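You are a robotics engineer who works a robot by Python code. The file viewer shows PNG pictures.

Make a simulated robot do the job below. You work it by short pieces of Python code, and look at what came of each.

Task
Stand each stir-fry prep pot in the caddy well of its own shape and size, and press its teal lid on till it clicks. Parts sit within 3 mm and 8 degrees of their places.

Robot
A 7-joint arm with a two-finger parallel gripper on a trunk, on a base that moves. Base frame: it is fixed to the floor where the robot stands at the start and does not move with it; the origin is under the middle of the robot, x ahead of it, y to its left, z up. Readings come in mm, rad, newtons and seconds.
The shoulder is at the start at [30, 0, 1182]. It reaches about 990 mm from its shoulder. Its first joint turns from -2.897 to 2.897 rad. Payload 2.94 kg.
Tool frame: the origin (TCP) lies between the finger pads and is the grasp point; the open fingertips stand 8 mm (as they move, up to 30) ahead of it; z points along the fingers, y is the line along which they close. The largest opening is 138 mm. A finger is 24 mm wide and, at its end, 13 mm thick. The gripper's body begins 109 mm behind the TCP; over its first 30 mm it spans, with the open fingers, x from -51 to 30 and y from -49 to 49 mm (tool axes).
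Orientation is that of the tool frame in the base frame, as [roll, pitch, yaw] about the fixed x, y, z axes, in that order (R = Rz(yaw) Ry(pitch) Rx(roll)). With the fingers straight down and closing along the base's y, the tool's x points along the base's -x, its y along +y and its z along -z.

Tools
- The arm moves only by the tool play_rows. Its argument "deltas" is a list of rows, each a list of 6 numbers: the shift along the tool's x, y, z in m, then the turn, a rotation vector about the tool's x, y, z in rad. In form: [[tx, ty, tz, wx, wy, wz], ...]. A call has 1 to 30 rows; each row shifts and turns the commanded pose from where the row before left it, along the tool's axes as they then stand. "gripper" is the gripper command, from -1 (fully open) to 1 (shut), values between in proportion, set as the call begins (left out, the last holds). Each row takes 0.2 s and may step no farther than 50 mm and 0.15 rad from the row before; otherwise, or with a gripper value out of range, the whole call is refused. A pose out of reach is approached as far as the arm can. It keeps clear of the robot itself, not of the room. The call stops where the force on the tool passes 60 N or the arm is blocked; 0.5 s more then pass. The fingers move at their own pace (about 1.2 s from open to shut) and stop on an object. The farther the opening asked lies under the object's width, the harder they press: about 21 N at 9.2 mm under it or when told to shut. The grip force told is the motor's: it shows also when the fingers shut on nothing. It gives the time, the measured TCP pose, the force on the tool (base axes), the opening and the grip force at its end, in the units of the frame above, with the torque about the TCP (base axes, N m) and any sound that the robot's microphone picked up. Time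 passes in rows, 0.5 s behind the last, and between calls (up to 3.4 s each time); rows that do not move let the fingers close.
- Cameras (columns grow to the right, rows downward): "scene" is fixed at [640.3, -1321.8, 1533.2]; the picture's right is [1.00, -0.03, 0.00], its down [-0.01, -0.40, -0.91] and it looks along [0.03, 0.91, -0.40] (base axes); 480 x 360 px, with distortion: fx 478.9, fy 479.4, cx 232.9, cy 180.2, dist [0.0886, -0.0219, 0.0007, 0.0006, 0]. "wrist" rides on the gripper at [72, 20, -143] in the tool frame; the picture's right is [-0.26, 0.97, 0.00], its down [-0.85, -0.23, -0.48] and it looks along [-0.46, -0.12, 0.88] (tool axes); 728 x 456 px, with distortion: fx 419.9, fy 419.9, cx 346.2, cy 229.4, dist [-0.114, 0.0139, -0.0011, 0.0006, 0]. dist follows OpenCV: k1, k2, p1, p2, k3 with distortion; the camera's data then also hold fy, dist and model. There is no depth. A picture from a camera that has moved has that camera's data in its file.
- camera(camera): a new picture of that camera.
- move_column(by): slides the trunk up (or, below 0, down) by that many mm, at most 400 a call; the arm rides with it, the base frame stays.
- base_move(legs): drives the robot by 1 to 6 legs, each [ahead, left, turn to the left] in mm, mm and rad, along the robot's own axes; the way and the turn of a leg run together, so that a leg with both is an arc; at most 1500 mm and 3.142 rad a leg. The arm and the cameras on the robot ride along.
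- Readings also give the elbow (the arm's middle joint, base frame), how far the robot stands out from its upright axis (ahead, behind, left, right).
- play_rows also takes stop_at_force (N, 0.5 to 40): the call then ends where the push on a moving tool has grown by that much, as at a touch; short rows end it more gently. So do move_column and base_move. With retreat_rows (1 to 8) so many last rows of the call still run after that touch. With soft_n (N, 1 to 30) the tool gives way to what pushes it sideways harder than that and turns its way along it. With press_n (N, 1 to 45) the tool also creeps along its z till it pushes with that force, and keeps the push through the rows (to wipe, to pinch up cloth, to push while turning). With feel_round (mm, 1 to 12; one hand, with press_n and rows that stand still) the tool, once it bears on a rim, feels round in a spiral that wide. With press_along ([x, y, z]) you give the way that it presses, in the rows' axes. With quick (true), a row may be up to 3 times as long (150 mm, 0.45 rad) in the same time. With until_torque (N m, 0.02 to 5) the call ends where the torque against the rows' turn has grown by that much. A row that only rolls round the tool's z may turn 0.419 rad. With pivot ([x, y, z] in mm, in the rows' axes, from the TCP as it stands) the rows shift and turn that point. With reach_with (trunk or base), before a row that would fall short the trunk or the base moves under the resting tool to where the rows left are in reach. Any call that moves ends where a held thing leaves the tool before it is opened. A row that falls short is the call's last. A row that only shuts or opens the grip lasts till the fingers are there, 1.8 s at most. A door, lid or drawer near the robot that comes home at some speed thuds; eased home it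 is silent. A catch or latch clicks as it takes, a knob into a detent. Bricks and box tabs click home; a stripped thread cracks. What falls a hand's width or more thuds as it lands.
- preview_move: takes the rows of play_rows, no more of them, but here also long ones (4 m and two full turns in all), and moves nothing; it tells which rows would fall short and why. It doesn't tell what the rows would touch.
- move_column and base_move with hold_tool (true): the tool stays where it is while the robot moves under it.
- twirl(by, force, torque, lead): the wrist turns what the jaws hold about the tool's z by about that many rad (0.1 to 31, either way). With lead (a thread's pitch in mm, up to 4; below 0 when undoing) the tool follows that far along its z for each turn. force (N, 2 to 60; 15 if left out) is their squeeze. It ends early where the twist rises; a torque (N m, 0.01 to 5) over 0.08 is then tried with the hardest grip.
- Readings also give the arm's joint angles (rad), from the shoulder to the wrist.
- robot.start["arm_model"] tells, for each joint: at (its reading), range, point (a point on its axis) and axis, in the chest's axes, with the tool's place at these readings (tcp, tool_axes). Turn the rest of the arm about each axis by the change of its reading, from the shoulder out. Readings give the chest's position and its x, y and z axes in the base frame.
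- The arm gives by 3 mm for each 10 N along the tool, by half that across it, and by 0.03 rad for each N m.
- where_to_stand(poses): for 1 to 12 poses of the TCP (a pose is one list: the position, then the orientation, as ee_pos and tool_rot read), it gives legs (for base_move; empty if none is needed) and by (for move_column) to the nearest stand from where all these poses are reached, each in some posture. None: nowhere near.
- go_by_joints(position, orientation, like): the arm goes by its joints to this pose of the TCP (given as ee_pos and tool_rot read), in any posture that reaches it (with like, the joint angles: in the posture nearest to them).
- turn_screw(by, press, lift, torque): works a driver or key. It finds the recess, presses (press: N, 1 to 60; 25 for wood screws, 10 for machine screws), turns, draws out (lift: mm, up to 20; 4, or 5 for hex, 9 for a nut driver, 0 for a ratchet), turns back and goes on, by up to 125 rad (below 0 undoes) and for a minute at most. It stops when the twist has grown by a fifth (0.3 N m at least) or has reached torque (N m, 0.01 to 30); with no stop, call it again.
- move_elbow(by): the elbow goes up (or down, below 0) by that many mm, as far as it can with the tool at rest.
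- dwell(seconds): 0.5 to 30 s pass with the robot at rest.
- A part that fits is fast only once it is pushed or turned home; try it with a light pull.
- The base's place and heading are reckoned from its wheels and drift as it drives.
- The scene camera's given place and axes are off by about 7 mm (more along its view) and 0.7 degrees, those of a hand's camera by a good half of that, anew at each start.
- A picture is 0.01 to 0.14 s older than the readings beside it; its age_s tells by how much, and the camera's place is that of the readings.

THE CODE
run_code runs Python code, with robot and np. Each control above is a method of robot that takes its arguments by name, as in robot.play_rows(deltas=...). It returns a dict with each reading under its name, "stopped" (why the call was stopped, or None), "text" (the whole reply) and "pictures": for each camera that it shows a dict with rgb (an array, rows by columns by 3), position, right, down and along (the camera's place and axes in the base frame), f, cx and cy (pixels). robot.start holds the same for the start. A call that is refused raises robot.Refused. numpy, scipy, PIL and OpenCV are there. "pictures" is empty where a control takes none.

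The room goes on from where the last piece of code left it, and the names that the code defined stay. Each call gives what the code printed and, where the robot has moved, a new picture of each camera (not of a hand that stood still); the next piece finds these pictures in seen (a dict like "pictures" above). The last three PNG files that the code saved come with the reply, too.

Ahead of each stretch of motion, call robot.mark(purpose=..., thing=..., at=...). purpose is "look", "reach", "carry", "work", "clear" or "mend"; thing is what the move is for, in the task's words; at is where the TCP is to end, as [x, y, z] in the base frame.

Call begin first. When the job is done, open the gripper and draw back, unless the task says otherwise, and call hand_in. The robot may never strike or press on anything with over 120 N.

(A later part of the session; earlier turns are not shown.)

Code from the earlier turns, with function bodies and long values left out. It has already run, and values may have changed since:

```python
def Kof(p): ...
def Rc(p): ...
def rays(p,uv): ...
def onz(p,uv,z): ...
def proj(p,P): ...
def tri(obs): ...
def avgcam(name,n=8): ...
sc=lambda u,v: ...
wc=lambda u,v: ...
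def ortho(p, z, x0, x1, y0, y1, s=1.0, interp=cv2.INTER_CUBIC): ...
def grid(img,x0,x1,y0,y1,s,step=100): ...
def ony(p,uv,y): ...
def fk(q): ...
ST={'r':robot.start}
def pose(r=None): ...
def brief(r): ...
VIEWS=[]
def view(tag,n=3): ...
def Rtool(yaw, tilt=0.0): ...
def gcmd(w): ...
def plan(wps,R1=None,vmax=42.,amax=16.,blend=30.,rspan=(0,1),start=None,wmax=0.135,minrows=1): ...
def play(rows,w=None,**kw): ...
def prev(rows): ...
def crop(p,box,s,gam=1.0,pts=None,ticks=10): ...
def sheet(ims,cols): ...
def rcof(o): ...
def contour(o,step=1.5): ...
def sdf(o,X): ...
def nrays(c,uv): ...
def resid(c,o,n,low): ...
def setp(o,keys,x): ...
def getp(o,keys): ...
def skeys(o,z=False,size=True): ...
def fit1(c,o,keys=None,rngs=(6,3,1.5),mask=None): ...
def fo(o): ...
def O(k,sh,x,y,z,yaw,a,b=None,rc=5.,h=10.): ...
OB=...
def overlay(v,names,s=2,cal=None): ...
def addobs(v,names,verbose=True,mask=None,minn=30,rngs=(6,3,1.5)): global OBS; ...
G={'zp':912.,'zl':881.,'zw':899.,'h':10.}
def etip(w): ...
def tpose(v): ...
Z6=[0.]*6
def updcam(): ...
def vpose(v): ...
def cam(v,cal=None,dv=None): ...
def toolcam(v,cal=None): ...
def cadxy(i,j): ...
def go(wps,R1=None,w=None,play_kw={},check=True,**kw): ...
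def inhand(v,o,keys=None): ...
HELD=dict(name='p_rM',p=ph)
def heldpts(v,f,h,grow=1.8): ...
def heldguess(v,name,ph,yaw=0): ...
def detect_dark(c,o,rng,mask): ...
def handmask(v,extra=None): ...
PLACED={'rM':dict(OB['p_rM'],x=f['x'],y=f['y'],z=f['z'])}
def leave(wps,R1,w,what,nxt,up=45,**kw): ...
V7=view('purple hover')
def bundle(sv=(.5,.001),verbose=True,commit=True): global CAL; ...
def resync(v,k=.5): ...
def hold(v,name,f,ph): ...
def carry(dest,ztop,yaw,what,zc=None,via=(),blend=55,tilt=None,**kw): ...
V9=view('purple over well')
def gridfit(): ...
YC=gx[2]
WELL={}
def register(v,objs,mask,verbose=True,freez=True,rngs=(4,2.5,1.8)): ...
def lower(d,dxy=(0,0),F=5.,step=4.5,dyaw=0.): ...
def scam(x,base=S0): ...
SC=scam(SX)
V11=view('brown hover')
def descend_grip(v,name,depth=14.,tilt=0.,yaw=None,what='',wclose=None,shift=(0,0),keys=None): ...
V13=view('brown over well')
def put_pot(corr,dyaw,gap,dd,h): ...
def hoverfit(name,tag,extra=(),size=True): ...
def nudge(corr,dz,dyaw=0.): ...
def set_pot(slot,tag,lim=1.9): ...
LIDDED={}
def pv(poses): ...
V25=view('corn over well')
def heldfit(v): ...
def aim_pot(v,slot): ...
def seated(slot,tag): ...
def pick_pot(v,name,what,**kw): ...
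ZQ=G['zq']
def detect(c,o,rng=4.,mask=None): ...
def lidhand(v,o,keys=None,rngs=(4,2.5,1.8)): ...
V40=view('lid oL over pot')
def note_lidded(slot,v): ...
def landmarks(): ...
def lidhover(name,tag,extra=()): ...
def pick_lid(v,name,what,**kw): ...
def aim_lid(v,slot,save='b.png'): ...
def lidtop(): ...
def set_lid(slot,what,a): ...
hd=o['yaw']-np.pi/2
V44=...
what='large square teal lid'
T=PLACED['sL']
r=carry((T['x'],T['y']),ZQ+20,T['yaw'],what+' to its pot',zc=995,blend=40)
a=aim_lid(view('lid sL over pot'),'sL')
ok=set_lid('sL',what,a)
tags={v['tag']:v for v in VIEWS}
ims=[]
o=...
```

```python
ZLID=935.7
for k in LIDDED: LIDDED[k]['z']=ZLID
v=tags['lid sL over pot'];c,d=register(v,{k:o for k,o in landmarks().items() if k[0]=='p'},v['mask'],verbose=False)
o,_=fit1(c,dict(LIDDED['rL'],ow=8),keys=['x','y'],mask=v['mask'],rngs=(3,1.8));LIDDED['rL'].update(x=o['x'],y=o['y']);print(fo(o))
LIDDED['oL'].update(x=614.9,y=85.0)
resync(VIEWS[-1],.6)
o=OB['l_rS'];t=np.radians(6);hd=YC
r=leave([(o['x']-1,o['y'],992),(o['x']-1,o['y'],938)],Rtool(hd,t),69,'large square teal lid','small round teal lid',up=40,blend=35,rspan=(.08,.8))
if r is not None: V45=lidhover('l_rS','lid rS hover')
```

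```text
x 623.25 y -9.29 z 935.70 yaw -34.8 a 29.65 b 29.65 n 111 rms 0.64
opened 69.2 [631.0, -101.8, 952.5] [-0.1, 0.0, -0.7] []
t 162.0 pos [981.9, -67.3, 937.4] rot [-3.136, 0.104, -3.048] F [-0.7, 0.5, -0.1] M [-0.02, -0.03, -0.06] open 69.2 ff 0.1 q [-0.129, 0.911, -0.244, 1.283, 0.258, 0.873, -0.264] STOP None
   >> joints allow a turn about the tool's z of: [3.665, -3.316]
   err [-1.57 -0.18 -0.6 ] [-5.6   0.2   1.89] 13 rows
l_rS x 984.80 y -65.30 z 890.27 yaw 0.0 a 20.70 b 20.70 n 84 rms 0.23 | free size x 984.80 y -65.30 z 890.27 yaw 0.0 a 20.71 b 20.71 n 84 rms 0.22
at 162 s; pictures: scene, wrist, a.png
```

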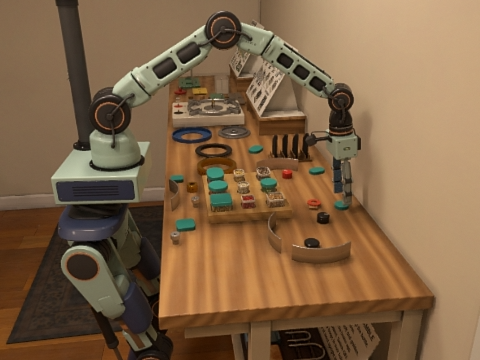

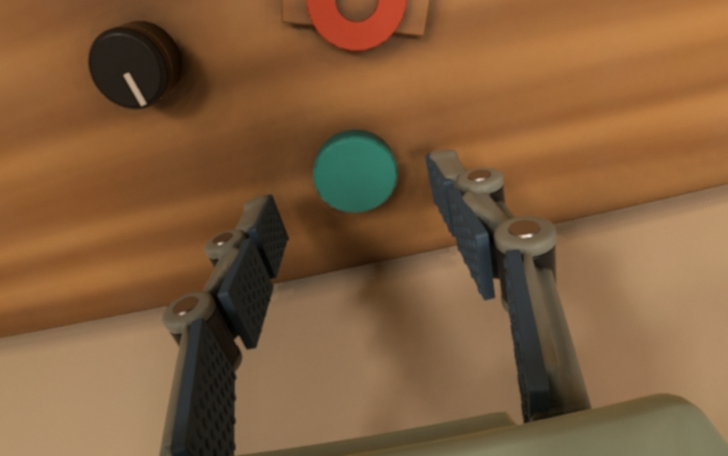

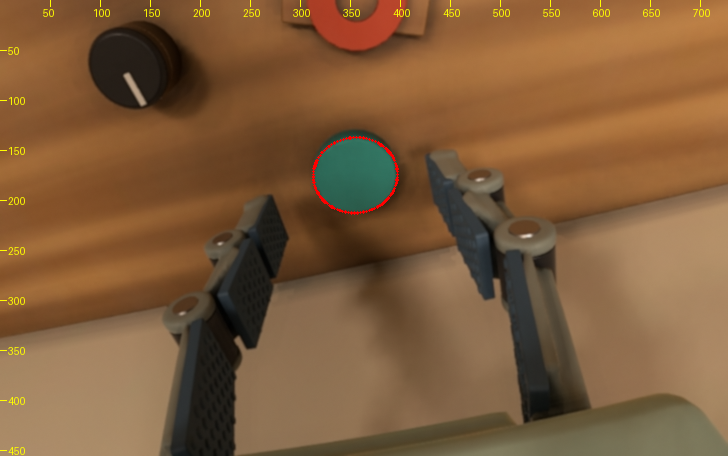

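```python
what='small round teal lid'
pick_lid(V45,'l_rS',what,tilt=t,depth=8.5)
T=PLACED['rS']
r=carry((T['x'],T['y']),ZQ+20,hd,what+' to its pot',zc=997,blend=40)
a=aim_lid(view('lid rS over pot'),'rS')
ok=set_lid('rS',what,a);print(ok)
```

```text
l_rS x 984.80 y -65.30 z 890.27 yaw 0.0 a 20.70 b 20.70 n 84 rms 0.23
t 163.0 pos [983.4, -67.6, 913.3] rot [-3.136, 0.104, -3.048] F [-0.9, 0.2, 0.0] M [0.01, 0.0, -0.01] open 69.2 ff 0.0 q [-0.126, 0.953, -0.234, 1.281, 0.264, 0.833, -0.265] STOP None
   >> joints allow a turn about the tool's z of: [3.665, -3.316]
   err [ 0.14 -2.15  0.65] [-5.61  0.2   0.08] 3 rows
t 163.7 pos [983.5, -67.6, 913.3] rot [3.14, 0.104, -3.051] F [-0.2, -0.7, -0.1] M [0.0, 0.0, -0.01] open 41.9 ff 20.8 q [-0.119, 0.953, -0.227, 1.281, 0.269, 0.833, -0.272] STOP None
   >> mean force: [-0.1, 0.27, 0.12]
   >> joints allow a turn about the tool's z of: [3.665, -3.316]
held x 985.28 y -66.86 z 890.27 yaw 0.0 a 20.70 b 20.70 n 62 rms 0.45 [ 0.98 -0.29 22.7 ] free size [ 0.95 -0.32 22.71]
t 166.5 pos [698.6, -1.5, 973.3] rot [3.14, 0.102, -3.049] F [0.6, -0.3, -0.2] M [0.0, 0.04, 0.02] open 41.9 ff 21.7 q [-0.403, 0.246, -0.253, 2.353, 0.131, 0.45, -0.047] STOP None
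   >> joints allow a turn about the tool's z of: [4.014, -4.189]
   err [ 0.26 -0.54 -1.54] [1.33 2.85 1.64] 12 rows
reg [ 0.19  0.4  -0.34] -0.2 {'p_oM': (77, 0.05, 0.36), 'p_sS': (84, -0.11, 0.26), 'p_sM': (16, -0.19, 0.27), 'p_oS': (84, -0.03, 0.49), 'l_oL': (38, -0.37, 0.64), 'l_rL': (67, -0.24, 0.24)}
  lid rM seen off by 0.3 0.15
  lid sL seen off by -0.22 0.97
lid now in hand [ 1.07 -0.27 22.69] was [ 0.98 -0.29 22.7 ] n 52 rms 0.33 | own rim seen n 10 off map 0.0 0.0
corr [-0.85  0.58] dyaw deg 0.0 gap 8.6 hand off level mrad [1.94 2.44 1.2 ]
t 168.6 pos [698.1, -1.8, 958.8] rot [3.141, 0.104, -3.049] F [0.8, -0.3, 2.4] M [0.01, 0.01, 0.0] open 41.9 ff 20.8 q [-0.387, 0.284, -0.234, 2.363, 0.154, 0.4, -0.068] STOP stopped in row 7: the force on the tool changed by as much as was asked; the commanded pose now lies on the row's line, as far along as the tool got
   >> joints allow a turn about the tool's z of: [4.014, -4.189]
   >> stopped in row 7: the force on the tool changed by as much as was asked; the commanded pose now lies on the row's line, as far along as the tool got
   went down 14.5
set on: top over rim 4.0
t 171.0 pos [697.7, -1.3, 957.2] rot [3.141, 0.115, -3.052] F [0.8, -1.5, 4.1] M [-0.07, -0.06, -0.01] open 41.9 ff 21.5 q [-0.393, 0.284, -0.237, 2.37, 0.15, 0.384, -0.058] STOP stopped in row 9: the force on the tool changed by as much as was asked; the commanded pose now lies on the row's line, as far along as the tool got
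   >> joints allow a turn about the tool's z of: [4.014, -4.189]
   >> heard: snap
   >> stopped in row 9: the force on the tool changed by as much as was asked; the commanded pose now lies on the row's line, as far along as the tool got
   went down 1.6
pressed: top over rim 2.4
lid rS top [700.46  -1.14 934.73] off pot 0.7 -0.03
True
at 171 s; pictures: scene, wrist, b.png
```

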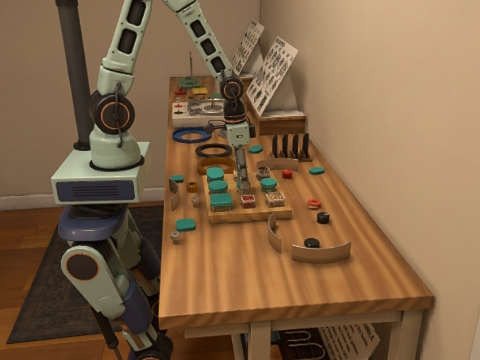

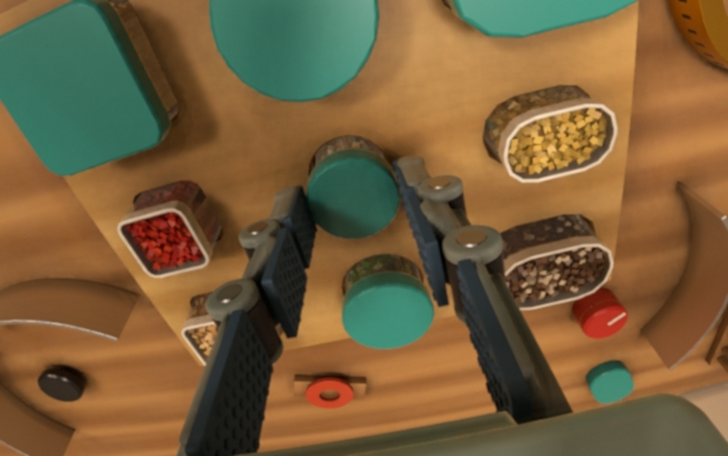

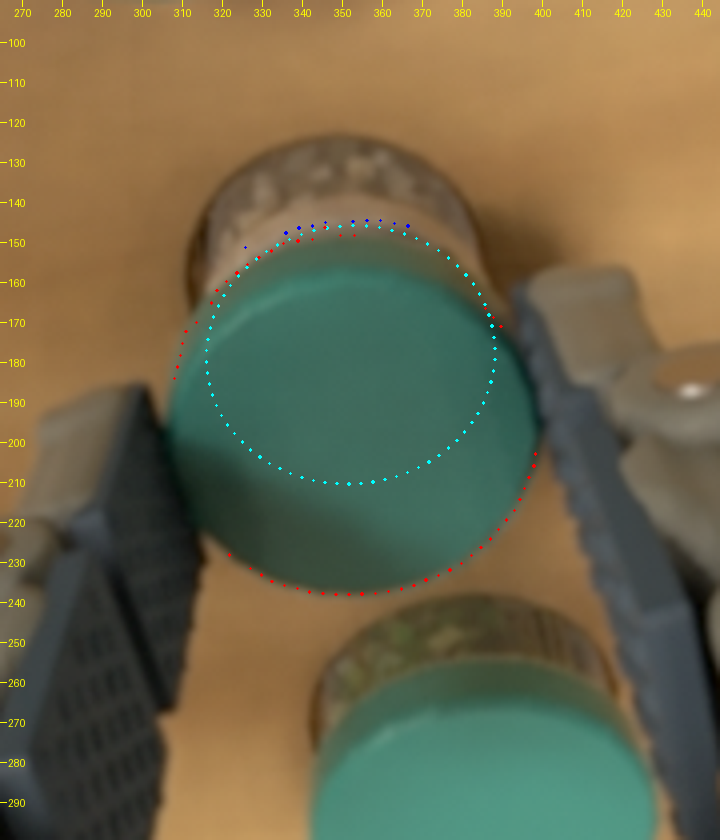

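```python
c13=cam(V13);c11=cam(V11);c7=cam(V7)
print('strip',onz(c13,[(401,322),(340,357),(280,369),(196,357)],921.5).round())
print('rack base',onz(c13,[(172,401),(334,376)],885).round(),onz(c7,[(497,388),(655,284)],885).round(),onz(c11,[(252,55),(217,188)],885).round())
X,e=tri([(c11,(124,105)),(SC,(274.5,135.5))]);print('plate top',X,e)
print('plate tops',onz(c11,[(124,105),(120,133),(140,103),(20,72),(18,95)],X[2]).round())
grid(ortho(c7,G['zl'],820,1060,120,360,4),820,1060,120,360,4,20).save('a.png')
```

```text
strip [[756. 201. 922.]
 [799. 224. 922.]
 [842. 228. 922.]
 [896. 208. 922.]]
rack base [[962. 290. 885.]
 [815. 280. 885.]] [[962. 289. 885.]
 [818. 280. 885.]] [[816. 282. 885.]
 [811. 363. 885.]]
plate top [831.05 296.26 981.87] [13.297533114917615, 1.161051880343916]
plate tops [[835. 297. 982.]
 [835. 307. 982.]
 [830. 294. 982.]
 [873. 300. 982.]
 [872. 308. 982.]]
at 171 s; pictures: a.png
```

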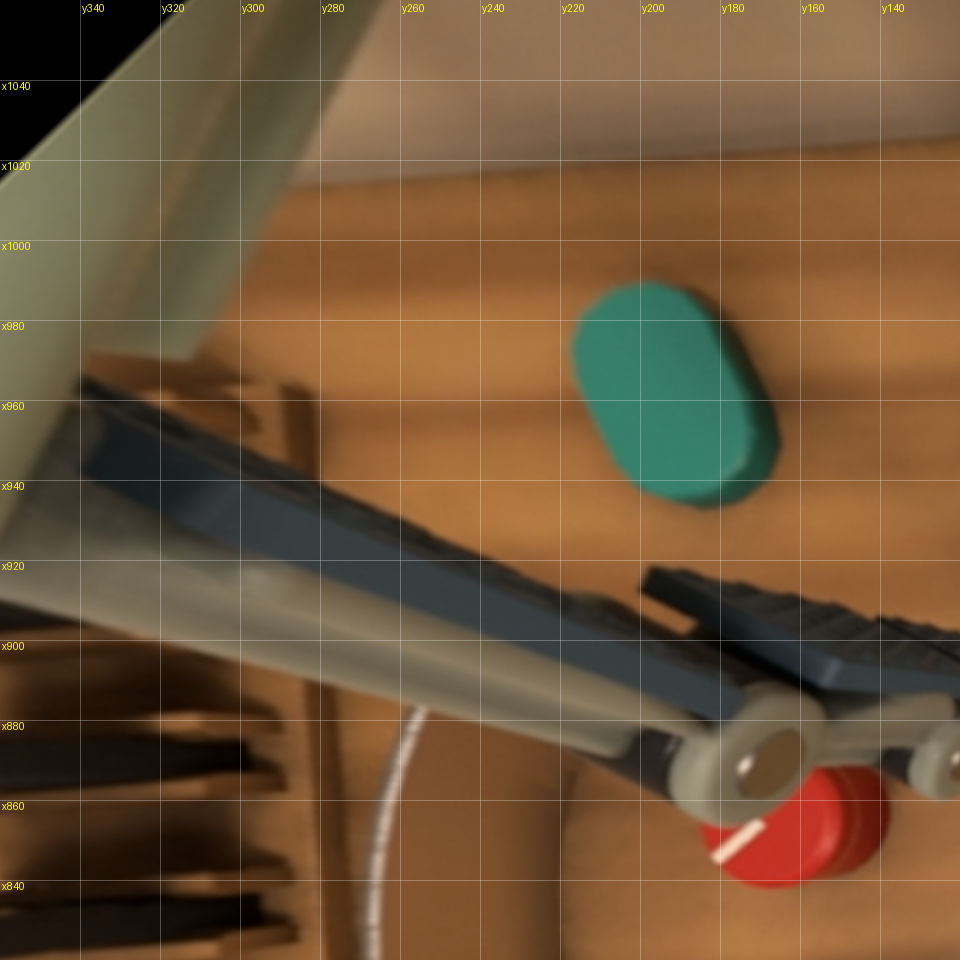

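```python
resync(VIEWS[-1],.5)
o=OB['l_oS'];t=np.radians(9);hd=o['yaw']
r=leave([(o['x']-2,o['y']-1,992),(o['x']-2,o['y']-1,938)],Rtool(hd,t),55,'small round teal lid','small oval teal lid',up=38,blend=32,rspan=(.08,.8))
if r is not None: V46=lidhover('l_oS','lid oS hover')
```

```text
opened 55.2 [697.2, -1.5, 957.4] [-0.8, 0.0, -1.1] []
t 174.8 pos [959.9, 195.0, 935.2] rot [-3.14, 0.151, -2.697] F [0.2, -0.5, 0.2] M [0.02, 0.0, -0.02] open 55.2 ff 0.1 q [-0.436, 0.949, -0.086, 1.194, 0.103, 0.852, -0.117] STOP None
   >> joints allow a turn about the tool's z of: [3.491, -3.316]
   err [-0.89  0.79 -2.8 ] [-4.05  4.8  -4.96] 12 rows
l_oS x 962.63 y 195.43 z 890.27 yaw 25.0 a 28.10 b 18.50 n 100 rms 0.39 | free size x 962.63 y 195.43 z 890.27 yaw 25.1 a 28.09 b 18.54 n 100 rms 0.37
at 175 s; pictures: scene, wrist, a.png
```

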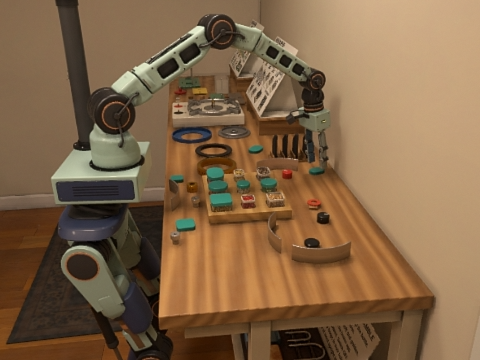

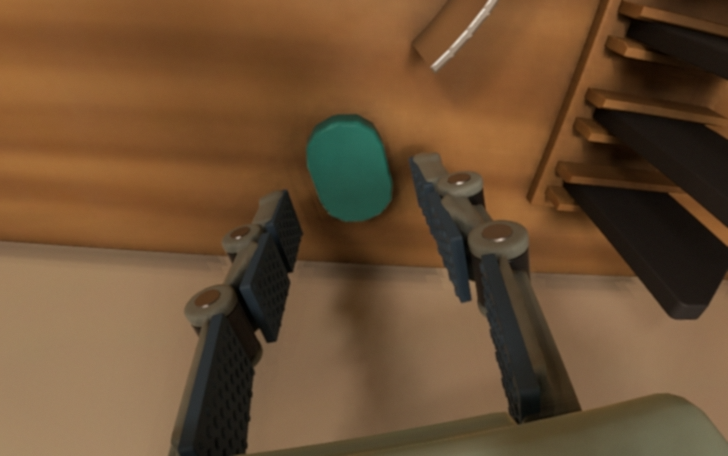

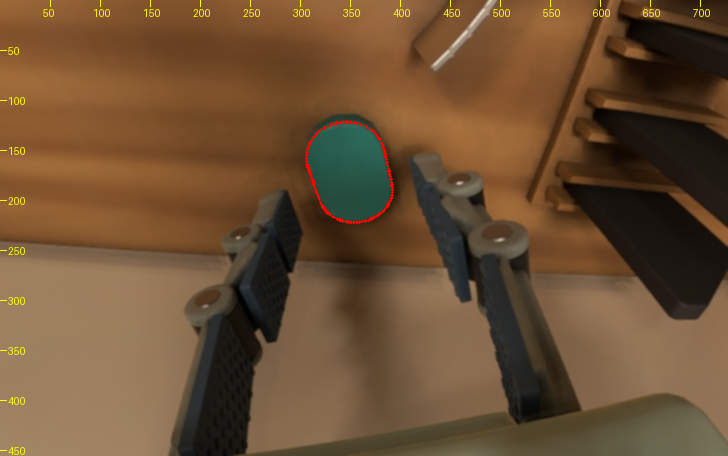

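```python
what='small oval teal lid'
resync(V46,.4)
pick_lid(V46,'l_oS',what,tilt=t,depth=8.6)
T=PLACED['oS']
r=carry((T['x'],T['y']),ZQ+20,T['yaw'],what+' to its pot',zc=997,blend=40)
a=aim_lid(view('lid oS over pot'),'oS')
ok=set_lid('oS',what,a);print(ok)
```

```text
l_oS x 962.62 y 195.43 z 890.27 yaw 25.0 a 28.10 b 18.50 n 100 rms 0.38
t 175.9 pos [958.8, 194.2, 912.6] rot [3.14, 0.155, -2.7] F [-0.2, 0.1, -0.3] M [0.01, -0.02, -0.01] open 55.2 ff 0.1 q [-0.435, 0.981, -0.08, 1.208, 0.106, 0.801, -0.115] STOP None
   >> joints allow a turn about the tool's z of: [3.491, -3.316]
   err [-1.7  -0.24 -0.5 ] [0.54 2.55 4.83] 3 rows
t 176.6 pos [958.6, 194.2, 912.4] rot [3.14, 0.154, -2.7] F [-0.2, 0.2, 0.8] M [0.02, 0.01, 0.02] open 37.2 ff 20.7 q [-0.435, 0.981, -0.08, 1.208, 0.106, 0.801, -0.115] STOP None
   >> mean force: [-0.09, 0.03, -0.14]
   >> joints allow a turn about the tool's z of: [3.491, -3.316]
held x 962.28 y 195.86 z 890.27 yaw 24.9 a 28.10 b 18.50 n 67 rms 0.51 [ 0.39 -0.34 22.21] free size [ 0.4  -0.34 22.2 ]
t 179.7 pos [690.5, 87.0, 973.9] rot [3.138, 0.153, -1.48] F [1.0, 0.4, -0.5] M [0.01, -0.02, 0.0] open 37.2 ff 21.1 q [-0.012, 0.326, 0.314, 2.241, 0.098, 0.562, -1.438] STOP None
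   >> joints allow a turn about the tool's z of: [5.411, -2.618]
   err [ 0.18 -1.38 -0.25] [-4.38  3.17  0.75] 13 rows
reg [-0.06 -0.1  -0.24] 2.2 {'p_oM': (99, 0.06, 0.47), 'l_oL': (119, -0.83, 1.24), 'l_rM': (67, -0.5, 0.82)}
lid now in hand [ 0.5  -0.17 22.19] was [ 0.39 -0.34 22.21] n 62 rms 0.61 | own rim seen n 0 off map 0.0 0.0
corr [0.74 0.76] dyaw deg -0.2 gap 9.7 hand off level mrad [-4.09  2.37  4.  ]
t 181.7 pos [691.7, 87.6, 958.8] rot [3.138, 0.155, -1.48] F [-0.3, -0.1, 0.9] M [0.03, 0.02, 0.0] open 37.2 ff 20.9 q [-0.021, 0.367, 0.309, 2.244, 0.086, 0.518, -1.431] STOP stopped in row 7: the force on the tool changed by as much as was asked; the commanded pose now lies on the row's line, as far along as the tool got
   >> joints allow a turn about the tool's z of: [5.411, -2.618]
   >> stopped in row 7: the force on the tool changed by as much as was asked; the commanded pose now lies on the row's line, as far along as the tool got
   went down 15.1
set on: top over rim 4.6
t 184.1 pos [693.7, 89.0, 956.8] rot [-3.139, 0.159, -1.477] F [0.4, 0.4, 2.7] M [0.06, -0.08, 0.0] open 37.2 ff 21.1 q [-0.012, 0.37, 0.314, 2.246, 0.089, 0.508, -1.436] STOP stopped in row 9: the force on the tool changed by as much as was asked; the commanded pose now lies on the row's line, as far along as the tool got
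   >> joints allow a turn about the tool's z of: [5.411, -2.618]
   >> heard: snap
   >> stopped in row 9: the force on the tool changed by as much as was asked; the commanded pose now lies on the row's line, as far along as the tool got
   went down 2.0
pressed: top over rim 2.7
lid oS top [692.06  91.32 935.05] off pot 1.68 -0.16
True
at 184 s; pictures: scene, wrist, b.png
```

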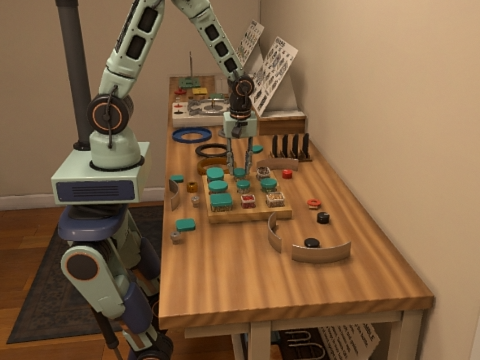

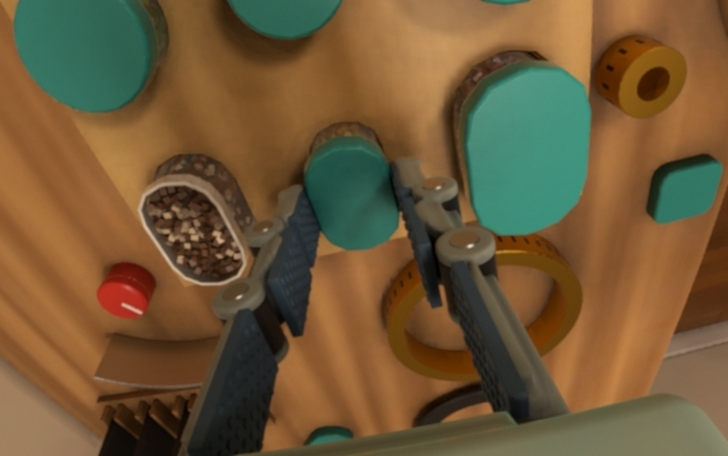

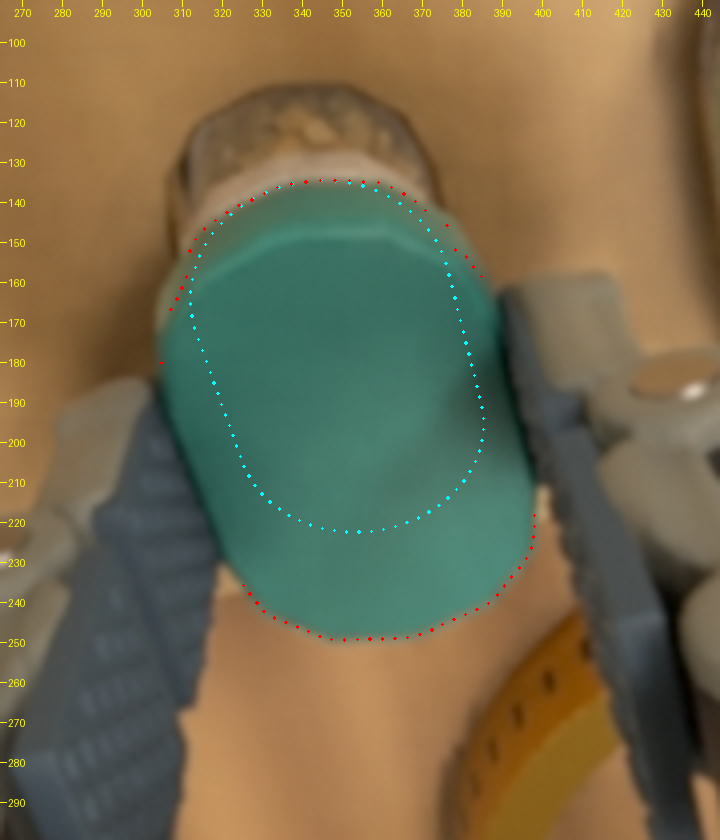

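```python
resync(VIEWS[-1],.5)
o=OB['l_oM'];hd=o['yaw']
r=leave([(o['x'],o['y'],992),(o['x'],o['y'],940)],Rtool(hd),60,'small oval teal lid','medium oval teal lid',up=38,blend=32,rspan=(.08,.85))
if r is not None: V47=lidhover('l_oM','lid oM hover')
```

```text
opened 60.1 [691.2, 88.7, 956.2] [0.5, 1.0, -0.3] []
t 187.5 pos [770.7, 419.6, 937.1] rot [3.141, -0.001, -2.113] F [-0.5, -0.3, 0.2] M [0.05, -0.01, 0.03] open 60.1 ff 0.1 q [-0.796, 0.99, 0.098, 1.098, -0.094, 1.059, -0.134] STOP None
   >> joints allow a turn about the tool's z of: [3.491, -3.142]
   err [ 0.2 -0.1 -2.9] [-0.55  1.02 -1.15] 12 rows
l_oM x 770.23 y 420.88 z 890.27 yaw 58.4 a 34.40 b 22.60 n 122 rms 0.62 | free size x 770.22 y 420.88 z 890.27 yaw 58.4 a 34.32 b 22.40 n 122 rms 0.38
at 187 s; pictures: scene, wrist, a.png
```

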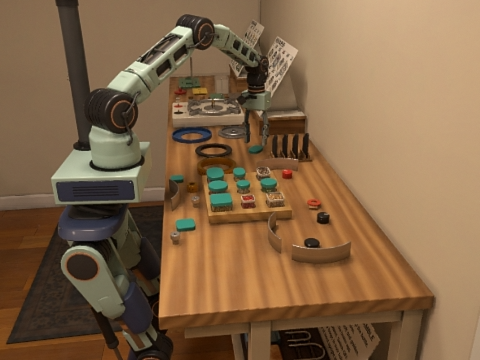

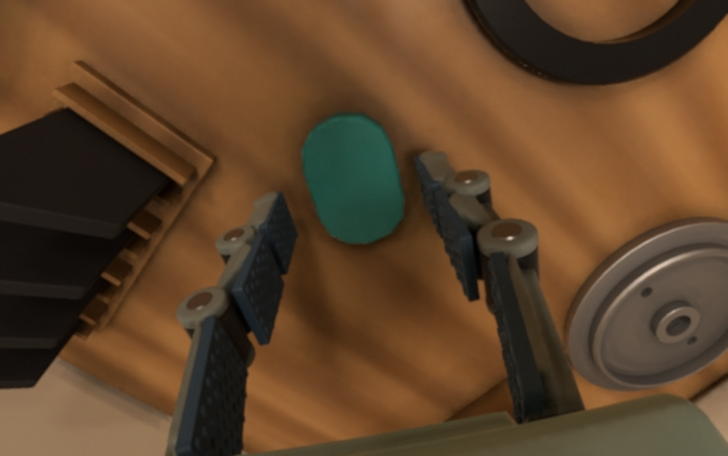

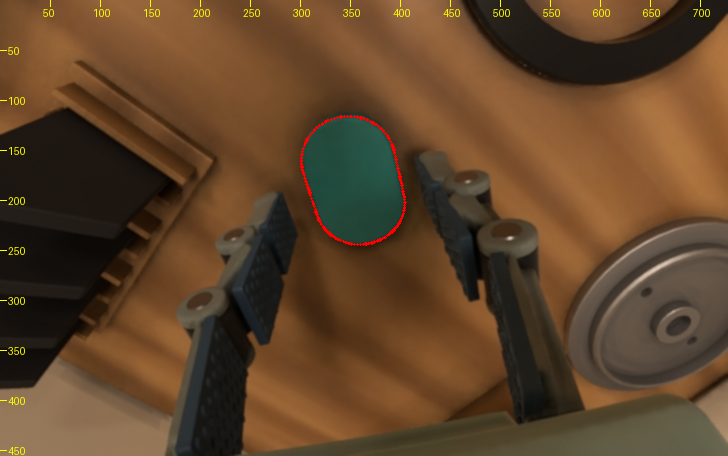

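```python
what='medium oval teal lid'
OB['l_oM'].update(a=34.35,b=22.45);resync(V47,.4)
pick_lid(V47,'l_oM',what)
T=PLACED['oM']
r=carry((T['x'],T['y']),ZQ+20,T['yaw'],what+' to its pot',zc=1000,blend=45,via=[(752,300,1002)])
a=aim_lid(view('lid oM over pot'),'oM')
ok=set_lid('oM',what,a);print(ok)
```

```text
l_oM x 770.22 y 420.88 z 890.27 yaw 58.4 a 34.35 b 22.45 n 122 rms 0.41
t 188.4 pos [768.7, 420.5, 911.3] rot [3.141, -0.002, -2.122] F [-0.4, 0.7, 0.2] M [0.0, -0.01, -0.03] open 60.1 ff 0.0 q [-0.798, 1.03, 0.094, 1.096, -0.096, 1.021, -0.124] STOP None
   >> joints allow a turn about the tool's z of: [3.491, -3.316]
   err [-1.52 -0.38 -0.8 ] [-1.39  1.55  0.53] 3 rows
t 189.1 pos [768.7, 420.3, 911.3] rot [3.141, -0.002, -2.122] F [0.8, 0.3, 0.6] M [0.03, -0.01, -0.02] open 45.6 ff 20.2 q [-0.798, 1.03, 0.094, 1.098, -0.096, 1.021, -0.124] STOP None
   >> mean force: [-0.24, 0.24, -0.04]
   >> joints allow a turn about the tool's z of: [3.491, -3.316]
held x 770.06 y 420.48 z 890.27 yaw 57.7 a 34.35 b 22.45 n 85 rms 0.81 [-0.74 -0.11 21.55] free size [-0.75 -0.12 21.55]
t 192.1 pos [770.7, 95.7, 974.8] rot [3.139, 0.0, -1.483] F [-0.4, 0.0, -1.0] M [0.01, 0.01, 0.01] open 45.6 ff 20.7 q [-0.185, 0.489, 0.202, 1.936, -0.14, 0.733, -1.192] STOP None
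   >> joints allow a turn about the tool's z of: [5.236, -2.618]
   err [ 0.76 -1.54  1.09] [-0.23  2.58  0.86] 12 rows
reg [ 1.16 -0.36 -0.71] -0.6 {'l_oL': (107, -0.3, 0.68), 'l_rM': (41, -0.02, 0.27)}
  lid oS seen off by -0.12 -0.23
lid now in hand [-0.85 -0.05 21.55] was [-0.74 -0.11 21.55] n 79 rms 1.03 | own rim seen n 0 off map 0.0 0.0
corr [-1.17  0.91] dyaw deg -0.07 gap 10.6 hand off level mrad [0.68 2.88 1.14]
t 194.3 pos [771.5, 96.8, 959.8] rot [3.139, 0.0, -1.483] F [-0.6, 0.9, 1.5] M [-0.03, -0.01, -0.01] open 45.6 ff 21.4 q [-0.194, 0.52, 0.197, 1.944, -0.152, 0.693, -1.18] STOP stopped in row 8: the force on the tool changed by as much as was asked; the commanded pose now lies on the row's line, as far along as the tool got
   >> joints allow a turn about the tool's z of: [5.236, -2.618]
   >> stopped in row 8: the force on the tool changed by as much as was asked; the commanded pose now lies on the row's line, as far along as the tool got
   went down 15.0
set on: top over rim 6.1
t 196.9 pos [771.2, 97.6, 956.8] rot [3.141, 0.0, -1.483] F [0.3, 0.5, 2.3] M [-0.02, -0.01, 0.01] open 45.6 ff 20.8 q [-0.192, 0.522, 0.199, 1.946, -0.155, 0.688, -1.178] STOP stopped in row 9: the force on the tool changed by as much as was asked; the commanded pose now lies on the row's line, as far along as the tool got
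   >> joints allow a turn about the tool's z of: [5.236, -2.618]
   >> heard: snap
   >> stopped in row 9: the force on the tool changed by as much as was asked; the commanded pose now lies on the row's line, as far along as the tool got
   went down 3.0
pressed: top over rim 3.1
lid oM top [770.76  98.02 935.6 ] off pot 0.78 0.03
True
at 197 s; pictures: scene, wrist, b.png
```

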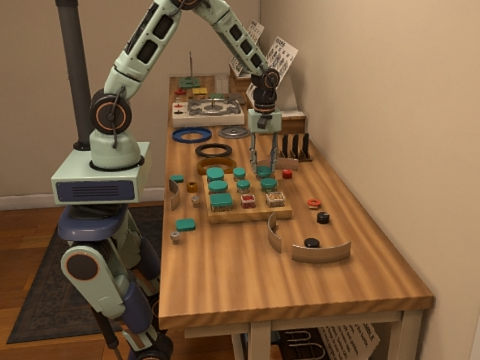

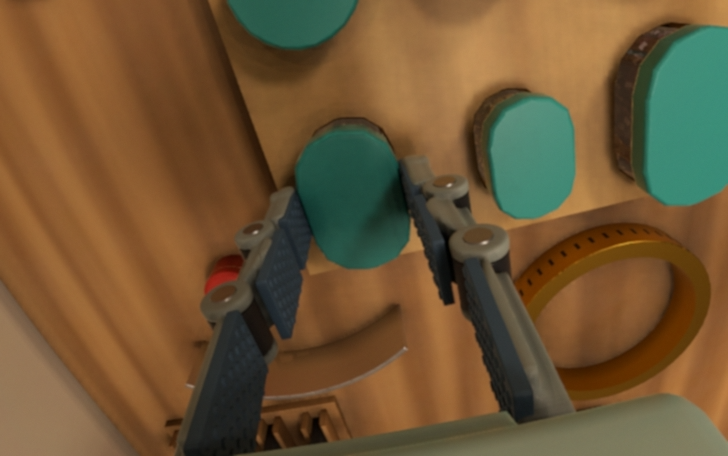

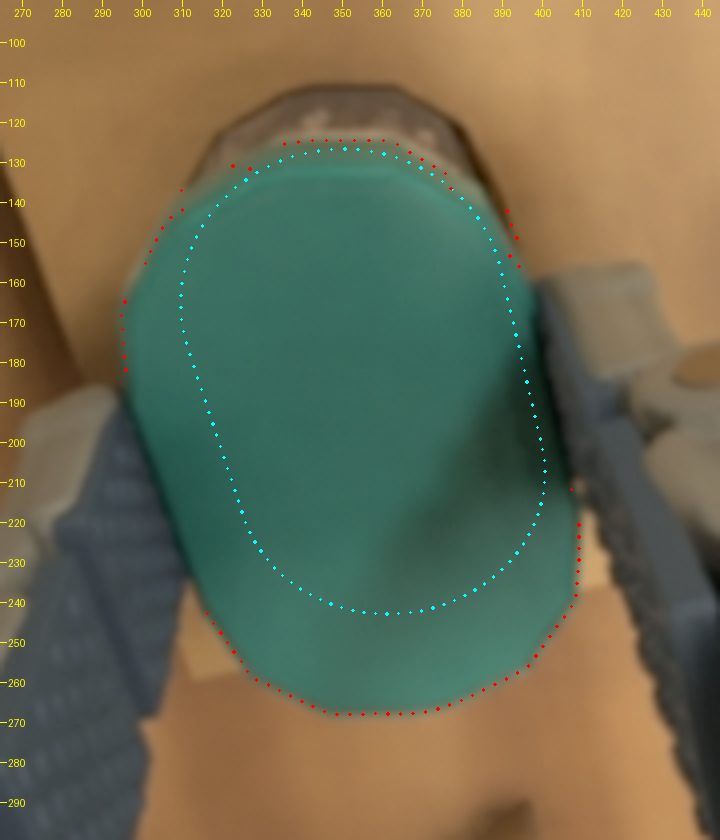

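```python
print('near strip',onz(cam(V9),[(637,112),(600,57),(581,5)],921.5).round(),onz(cam(V25),[(585,319),(562,260),(605,176)],921.5).round())
for v in (V40,tags['lid sL over pot']):
    for k in ('l_sS','l_sM'):
        o=fit1(cam(v),OB[k],keys=['x','y','yaw','s'],rngs=(4,2.5,1.8),mask=v['mask'])[0]
        if o['n']>40: print(k,fo(o))
resync(VIEWS[-1],.5);p=ST['cmd'][0]
robot.mark(purpose='clear',thing='medium oval teal lid',at=[float(p[0]),float(p[1]),1002.])
r=robot.play_rows(deltas=[Z6],gripper=gcmd(58));ST['r']=r;print(r['opening'])
go([(p[0],p[1],1002)],vmax=25,amax=14)
robot.mark(purpose='reach',thing='small square teal lid (step back for room)',at=[float(p[0]-140),float(p[1]),1002.])
r=robot.base_move(legs=[[-140,0,0]]);ST['r']=r;ST['stand']=2;brief(r);print(r['robot x, y, heading'])
V48=view('stepped back');ST['cmd']=(cam(V48)['tp'],cam(V48)['tR'])
overlay(V48,['l_sS']).save('a.png')
```

```text
near strip [[467.  75. 922.]
 [489.  46. 922.]
 [499.  21. 922.]] [[469.  73. 922.]
 [502.  -1. 922.]
 [487. -65. 922.]]
l_sS x 485.38 y 154.39 z 890.27 yaw 5.8 a 20.68 b 20.68 n 100 rms 0.50
l_sM x 532.55 y -159.45 z 890.27 yaw 9.1 a 24.05 b 24.05 n 47 rms 0.18
58.1
t 198.7 pos [770.1, 96.7, 1001.1] rot [3.141, 0.0, -1.483] F [0.1, 0.4, -0.7] M [-0.02, 0.04, 0.01] open 58.1 ff 0.1 q [-0.175, 0.436, 0.22, 1.927, -0.129, 0.792, -1.197] STOP None
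   >> joints allow a turn about the tool's z of: [5.236, -2.618]
   err [ 0.21 -1.21 -0.9 ] [-0.1   0.88  0.16] 4 rows
t 200.3 pos [632.2, 96.4, 1001.2] rot [3.141, 0.0, -1.484] F [-0.5, -0.6, 0.1] M [0.01, -0.03, -0.02] open 58.1 ff 0.1 q [-0.173, 0.438, 0.22, 1.925, -0.129, 0.794, -1.197] STOP None
[179.6, -59.1, -0.002]
at 200 s; pictures: scene, wrist, a.png
```

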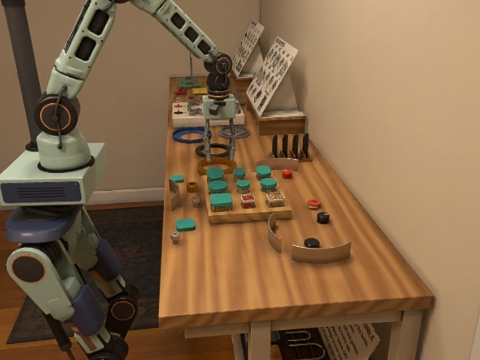

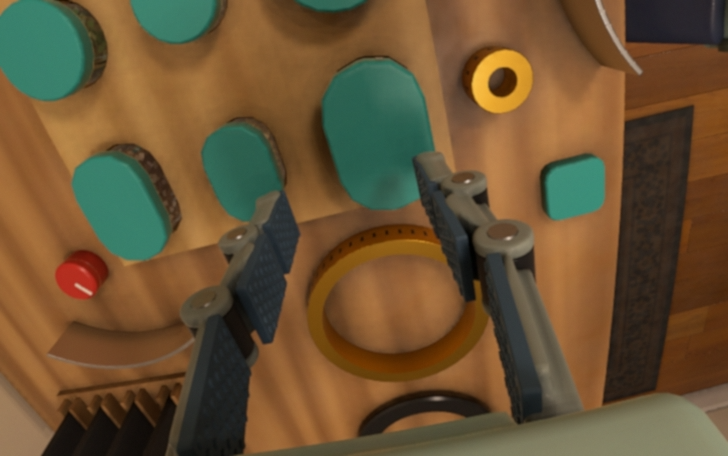

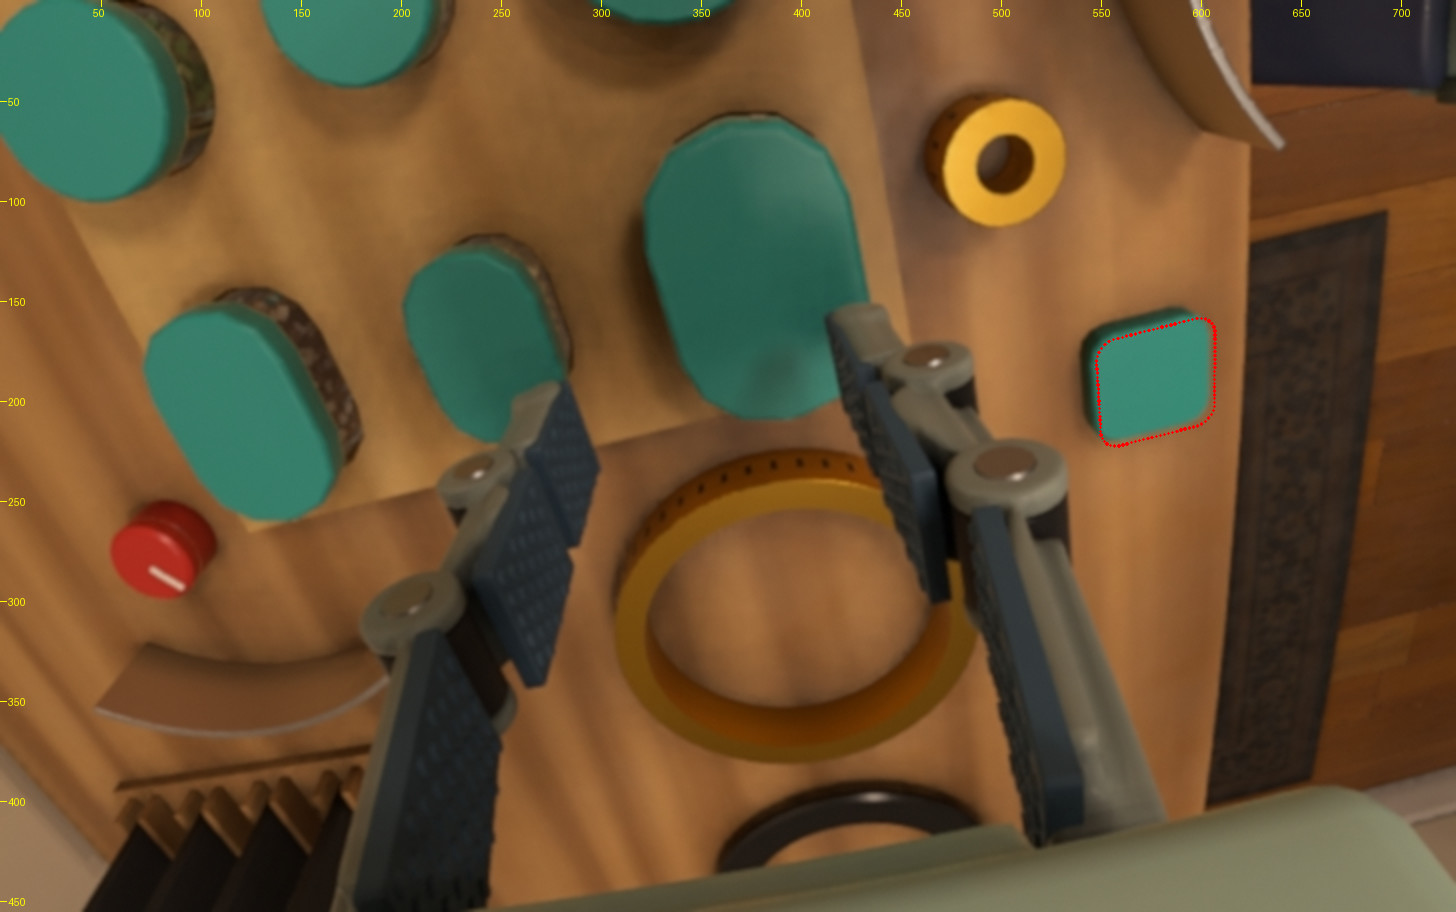

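```python
OB['l_sS'].update(x=485.0,y=155.0,yaw=np.radians(5.8))
L={'l_'+k:dict(LIDDED[k],ow=8) for k in LIDDED};L['t']=OB['l_sS']
c,d=register(V48,L,handmask(V48),rngs=(7,4,2.5,1.8))
for D in (OB,PLACED,LIDDED,WELL):
    for k in D: D[k]=dict(D[k],x=D[k]['x']-d[0],y=D[k]['y']-d[1])
o=OB['l_sS'];hd=o['yaw']+np.pi/2
robot.mark(purpose='reach',thing='small square teal lid',at=[o['x'],o['y'],912.])
r=go([(o['x'],o['y'],995),(o['x'],o['y'],938)],Rtool(hd),blend=45)
if r is not None: V49=lidhover('l_sS','lid sS hover')
```

```text
reg [0.17 0.41 1.17] 2.0 {'l_oL': (117, 0.14, 0.98), 'l_rL': (11, 0.14, 0.46), 'l_rM': (58, -0.69, 0.67), 'l_rS': (38, -1.16, 0.78), 'l_oS': (71, -0.35, 0.87), 'l_oM': (119, -0.24, 0.68), 't': (100, -0.1, 0.67)}
t 202.1 pos [485.3, 153.3, 937.7] rot [3.14, -0.003, -1.467] F [0.4, 0.3, 0.5] M [0.01, 0.01, 0.01] open 57.3 ff 0.1 q [-0.426, 0.384, 0.258, 2.297, -0.206, 0.485, -0.827] STOP None
   >> joints allow a turn about the tool's z of: [5.061, -2.967]
   err [ 0.47 -1.29 -0.3 ] [-3.15  1.28  2.56] 7 rows
l_sS x 486.13 y 153.41 z 890.27 yaw 5.6 a 20.70 b 20.70 n 100 rms 0.40 | free size x 486.13 y 153.41 z 890.27 yaw 5.6 a 20.68 b 20.68 n 100 rms 0.45
at 202 s; pictures: scene, wrist, a.png
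```

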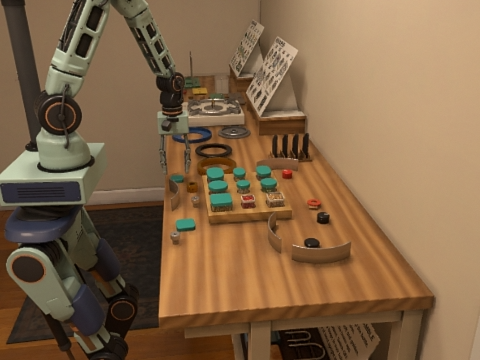

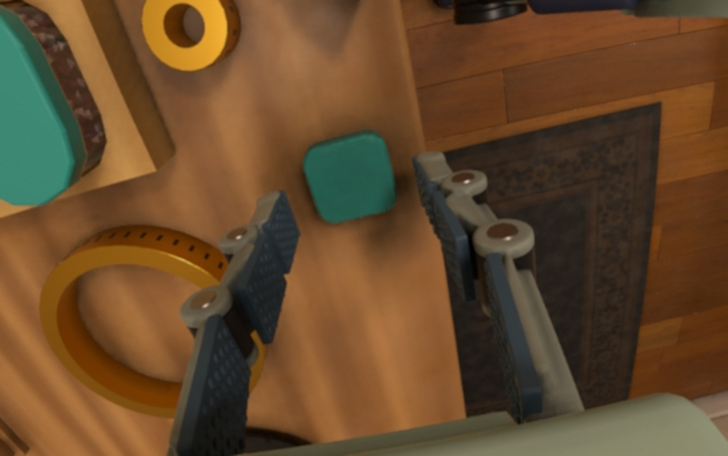

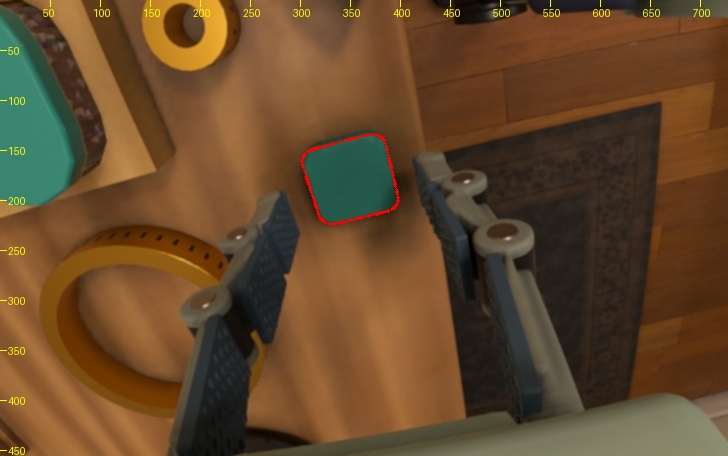

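```python
what='small square teal lid'
pick_lid(V49,'l_sS',what)
T=PLACED['sS']
r=carry((T['x'],T['y']),ZQ+20,T['yaw']+np.pi/2,what+' to its pot',zc=1000,blend=40)
v=view('lid sS over pot');a=aim_lid(v,'sS')
c2,d2=register(v,{'p_sM':PLACED['sM']},v['mask'])
```

```text
l_sS x 486.13 y 153.41 z 890.27 yaw 5.6 a 20.70 b 20.70 n 100 rms 0.39
t 203.3 pos [485.7, 153.2, 912.6] rot [3.14, -0.003, -1.467] F [-0.4, 0.0, -0.2] M [0.02, 0.01, -0.02] open 57.3 ff 0.0 q [-0.45, 0.452, 0.225, 2.302, -0.246, 0.412, -0.798] STOP None
   >> joints allow a turn about the tool's z of: [5.061, -2.967]
   err [-0.43 -0.21  0.35] [-3.15  1.28  5.85] 3 rows
t 204.1 pos [485.8, 153.4, 912.7] rot [3.141, 0.004, -1.474] F [-0.1, 0.6, 0.2] M [0.02, 0.02, -0.04] open 42.1 ff 20.9 q [-0.445, 0.45, 0.227, 2.304, -0.241, 0.407, -0.799] STOP None
   >> mean force: [-0.05, 0.25, 0.24]
   >> joints allow a turn about the tool's z of: [5.061, -2.967]
held x 485.88 y 154.75 z 890.27 yaw 5.9 a 20.70 b 20.70 n 61 rms 0.55 [-1.33 -1.06 22.28] free size [-1.33 -1.11 22.28]
t 207.2 pos [708.1, -97.5, 973.7] rot [3.141, 0.004, -1.474] F [0.0, 0.1, -0.2] M [0.02, 0.01, 0.0] open 42.1 ff 21.1 q [0.173, 0.588, 0.133, 1.751, -0.096, 0.81, -1.669] STOP None
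   >> joints allow a turn about the tool's z of: [5.585, -2.094]
   err [ 0.83  0.05 -0.74] [3.93 0.97 4.7 ] 13 rows
reg [1.33 0.9  0.4 ] 3.9 {'p_sM': (88, -0.04, 0.27), 'l_oL': (17, 0.09, 0.51), 'l_rL': (53, -0.38, 0.47), 'l_rM': (21, 0.08, 0.37), 'l_sL': (109, -0.67, 0.92), 'l_oS': (38, -0.45, 0.88)}
  lid rS seen off by -0.8 -0.14
lid now in hand [-1.13 -0.81 22.28] was [-1.33 -1.06 22.28] n 55 rms 1.32 | own rim seen n 17 off map 0.64 -2.11
corr [-0.37 -1.49] dyaw deg -0.53 gap 9.7 hand off level mrad [3.37 1.8  9.24]
reg [1.22 1.27 0.45] 0.2 {'p_sM': (88, -0.07, 0.21)}
at 207 s; pictures: scene, wrist, b.png
```

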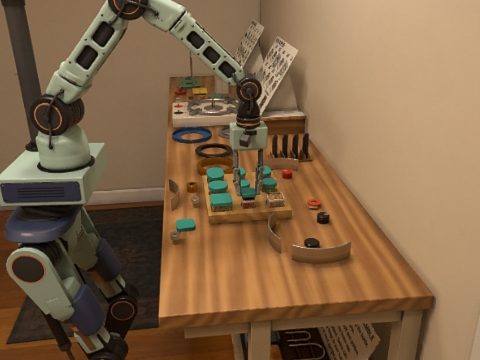

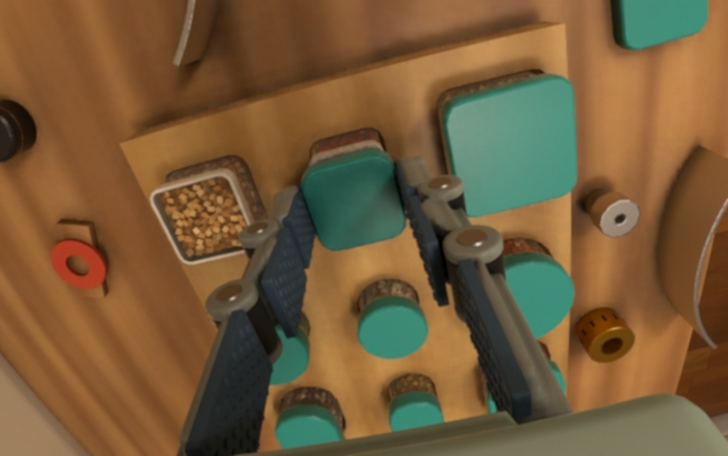

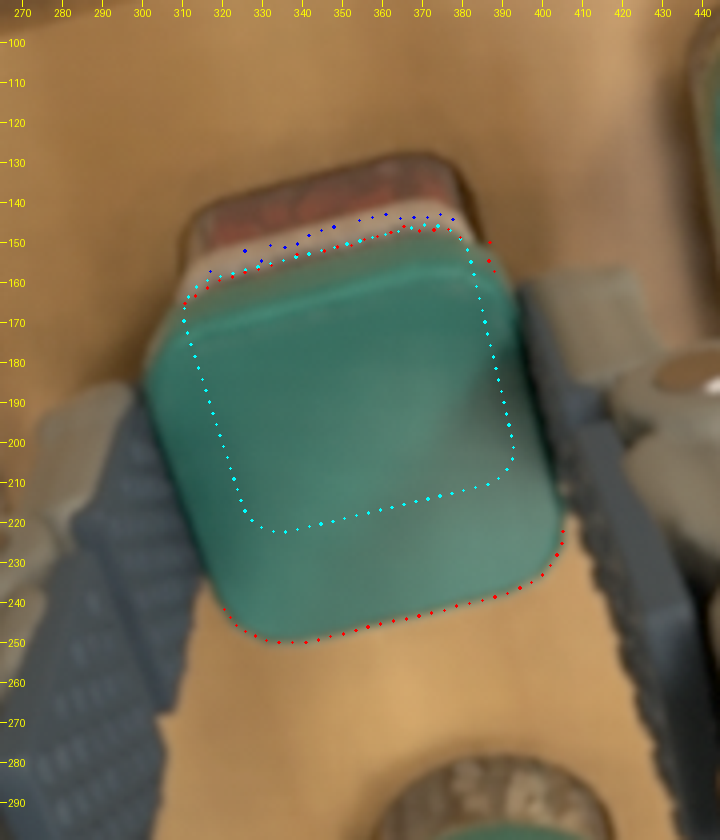

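```python
HELD['p'][1]=-.3
a=(np.array([.25,-1.6]),np.radians(-.35),a[2],a[3])
ok=set_lid('sS',what,a);print(ok)
```

```text
t 209.1 pos [709.5, -99.8, 958.5] rot [3.142, 0.004, -1.483] F [0.6, -0.2, 1.2] M [0.0, -0.01, -0.02] open 42.1 ff 21.0 q [0.173, 0.618, 0.129, 1.752, -0.101, 0.777, -1.66] STOP stopped in row 7: the force on the tool changed by as much as was asked; the commanded pose now lies on the row's line, as far along as the tool got
   >> joints allow a turn about the tool's z of: [5.585, -2.094]
   >> stopped in row 7: the force on the tool changed by as much as was asked; the commanded pose now lies on the row's line, as far along as the tool got
   went down 15.2
set on: top over rim 4.1
t 211.8 pos [709.2, -99.2, 957.1] rot [3.142, 0.004, -1.483] F [-1.5, 0.4, 2.6] M [-0.01, 0.03, -0.04] open 42.1 ff 21.6 q [0.175, 0.623, 0.129, 1.751, -0.103, 0.777, -1.658] STOP stopped in row 9: the force on the tool changed by as much as was asked; the commanded pose now lies on the row's line, as far along as the tool got
   >> joints allow a turn about the tool's z of: [5.585, -2.094]
   >> heard: snap
   >> stopped in row 9: the force on the tool changed by as much as was asked; the commanded pose now lies on the row's line, as far along as the tool got
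   went down 1.4
pressed: top over rim 2.7
lid sS top [709.44 -96.27 934.69] off pot 1.24 -0.14
True
at 212 s; pictures: scene, wrist
```

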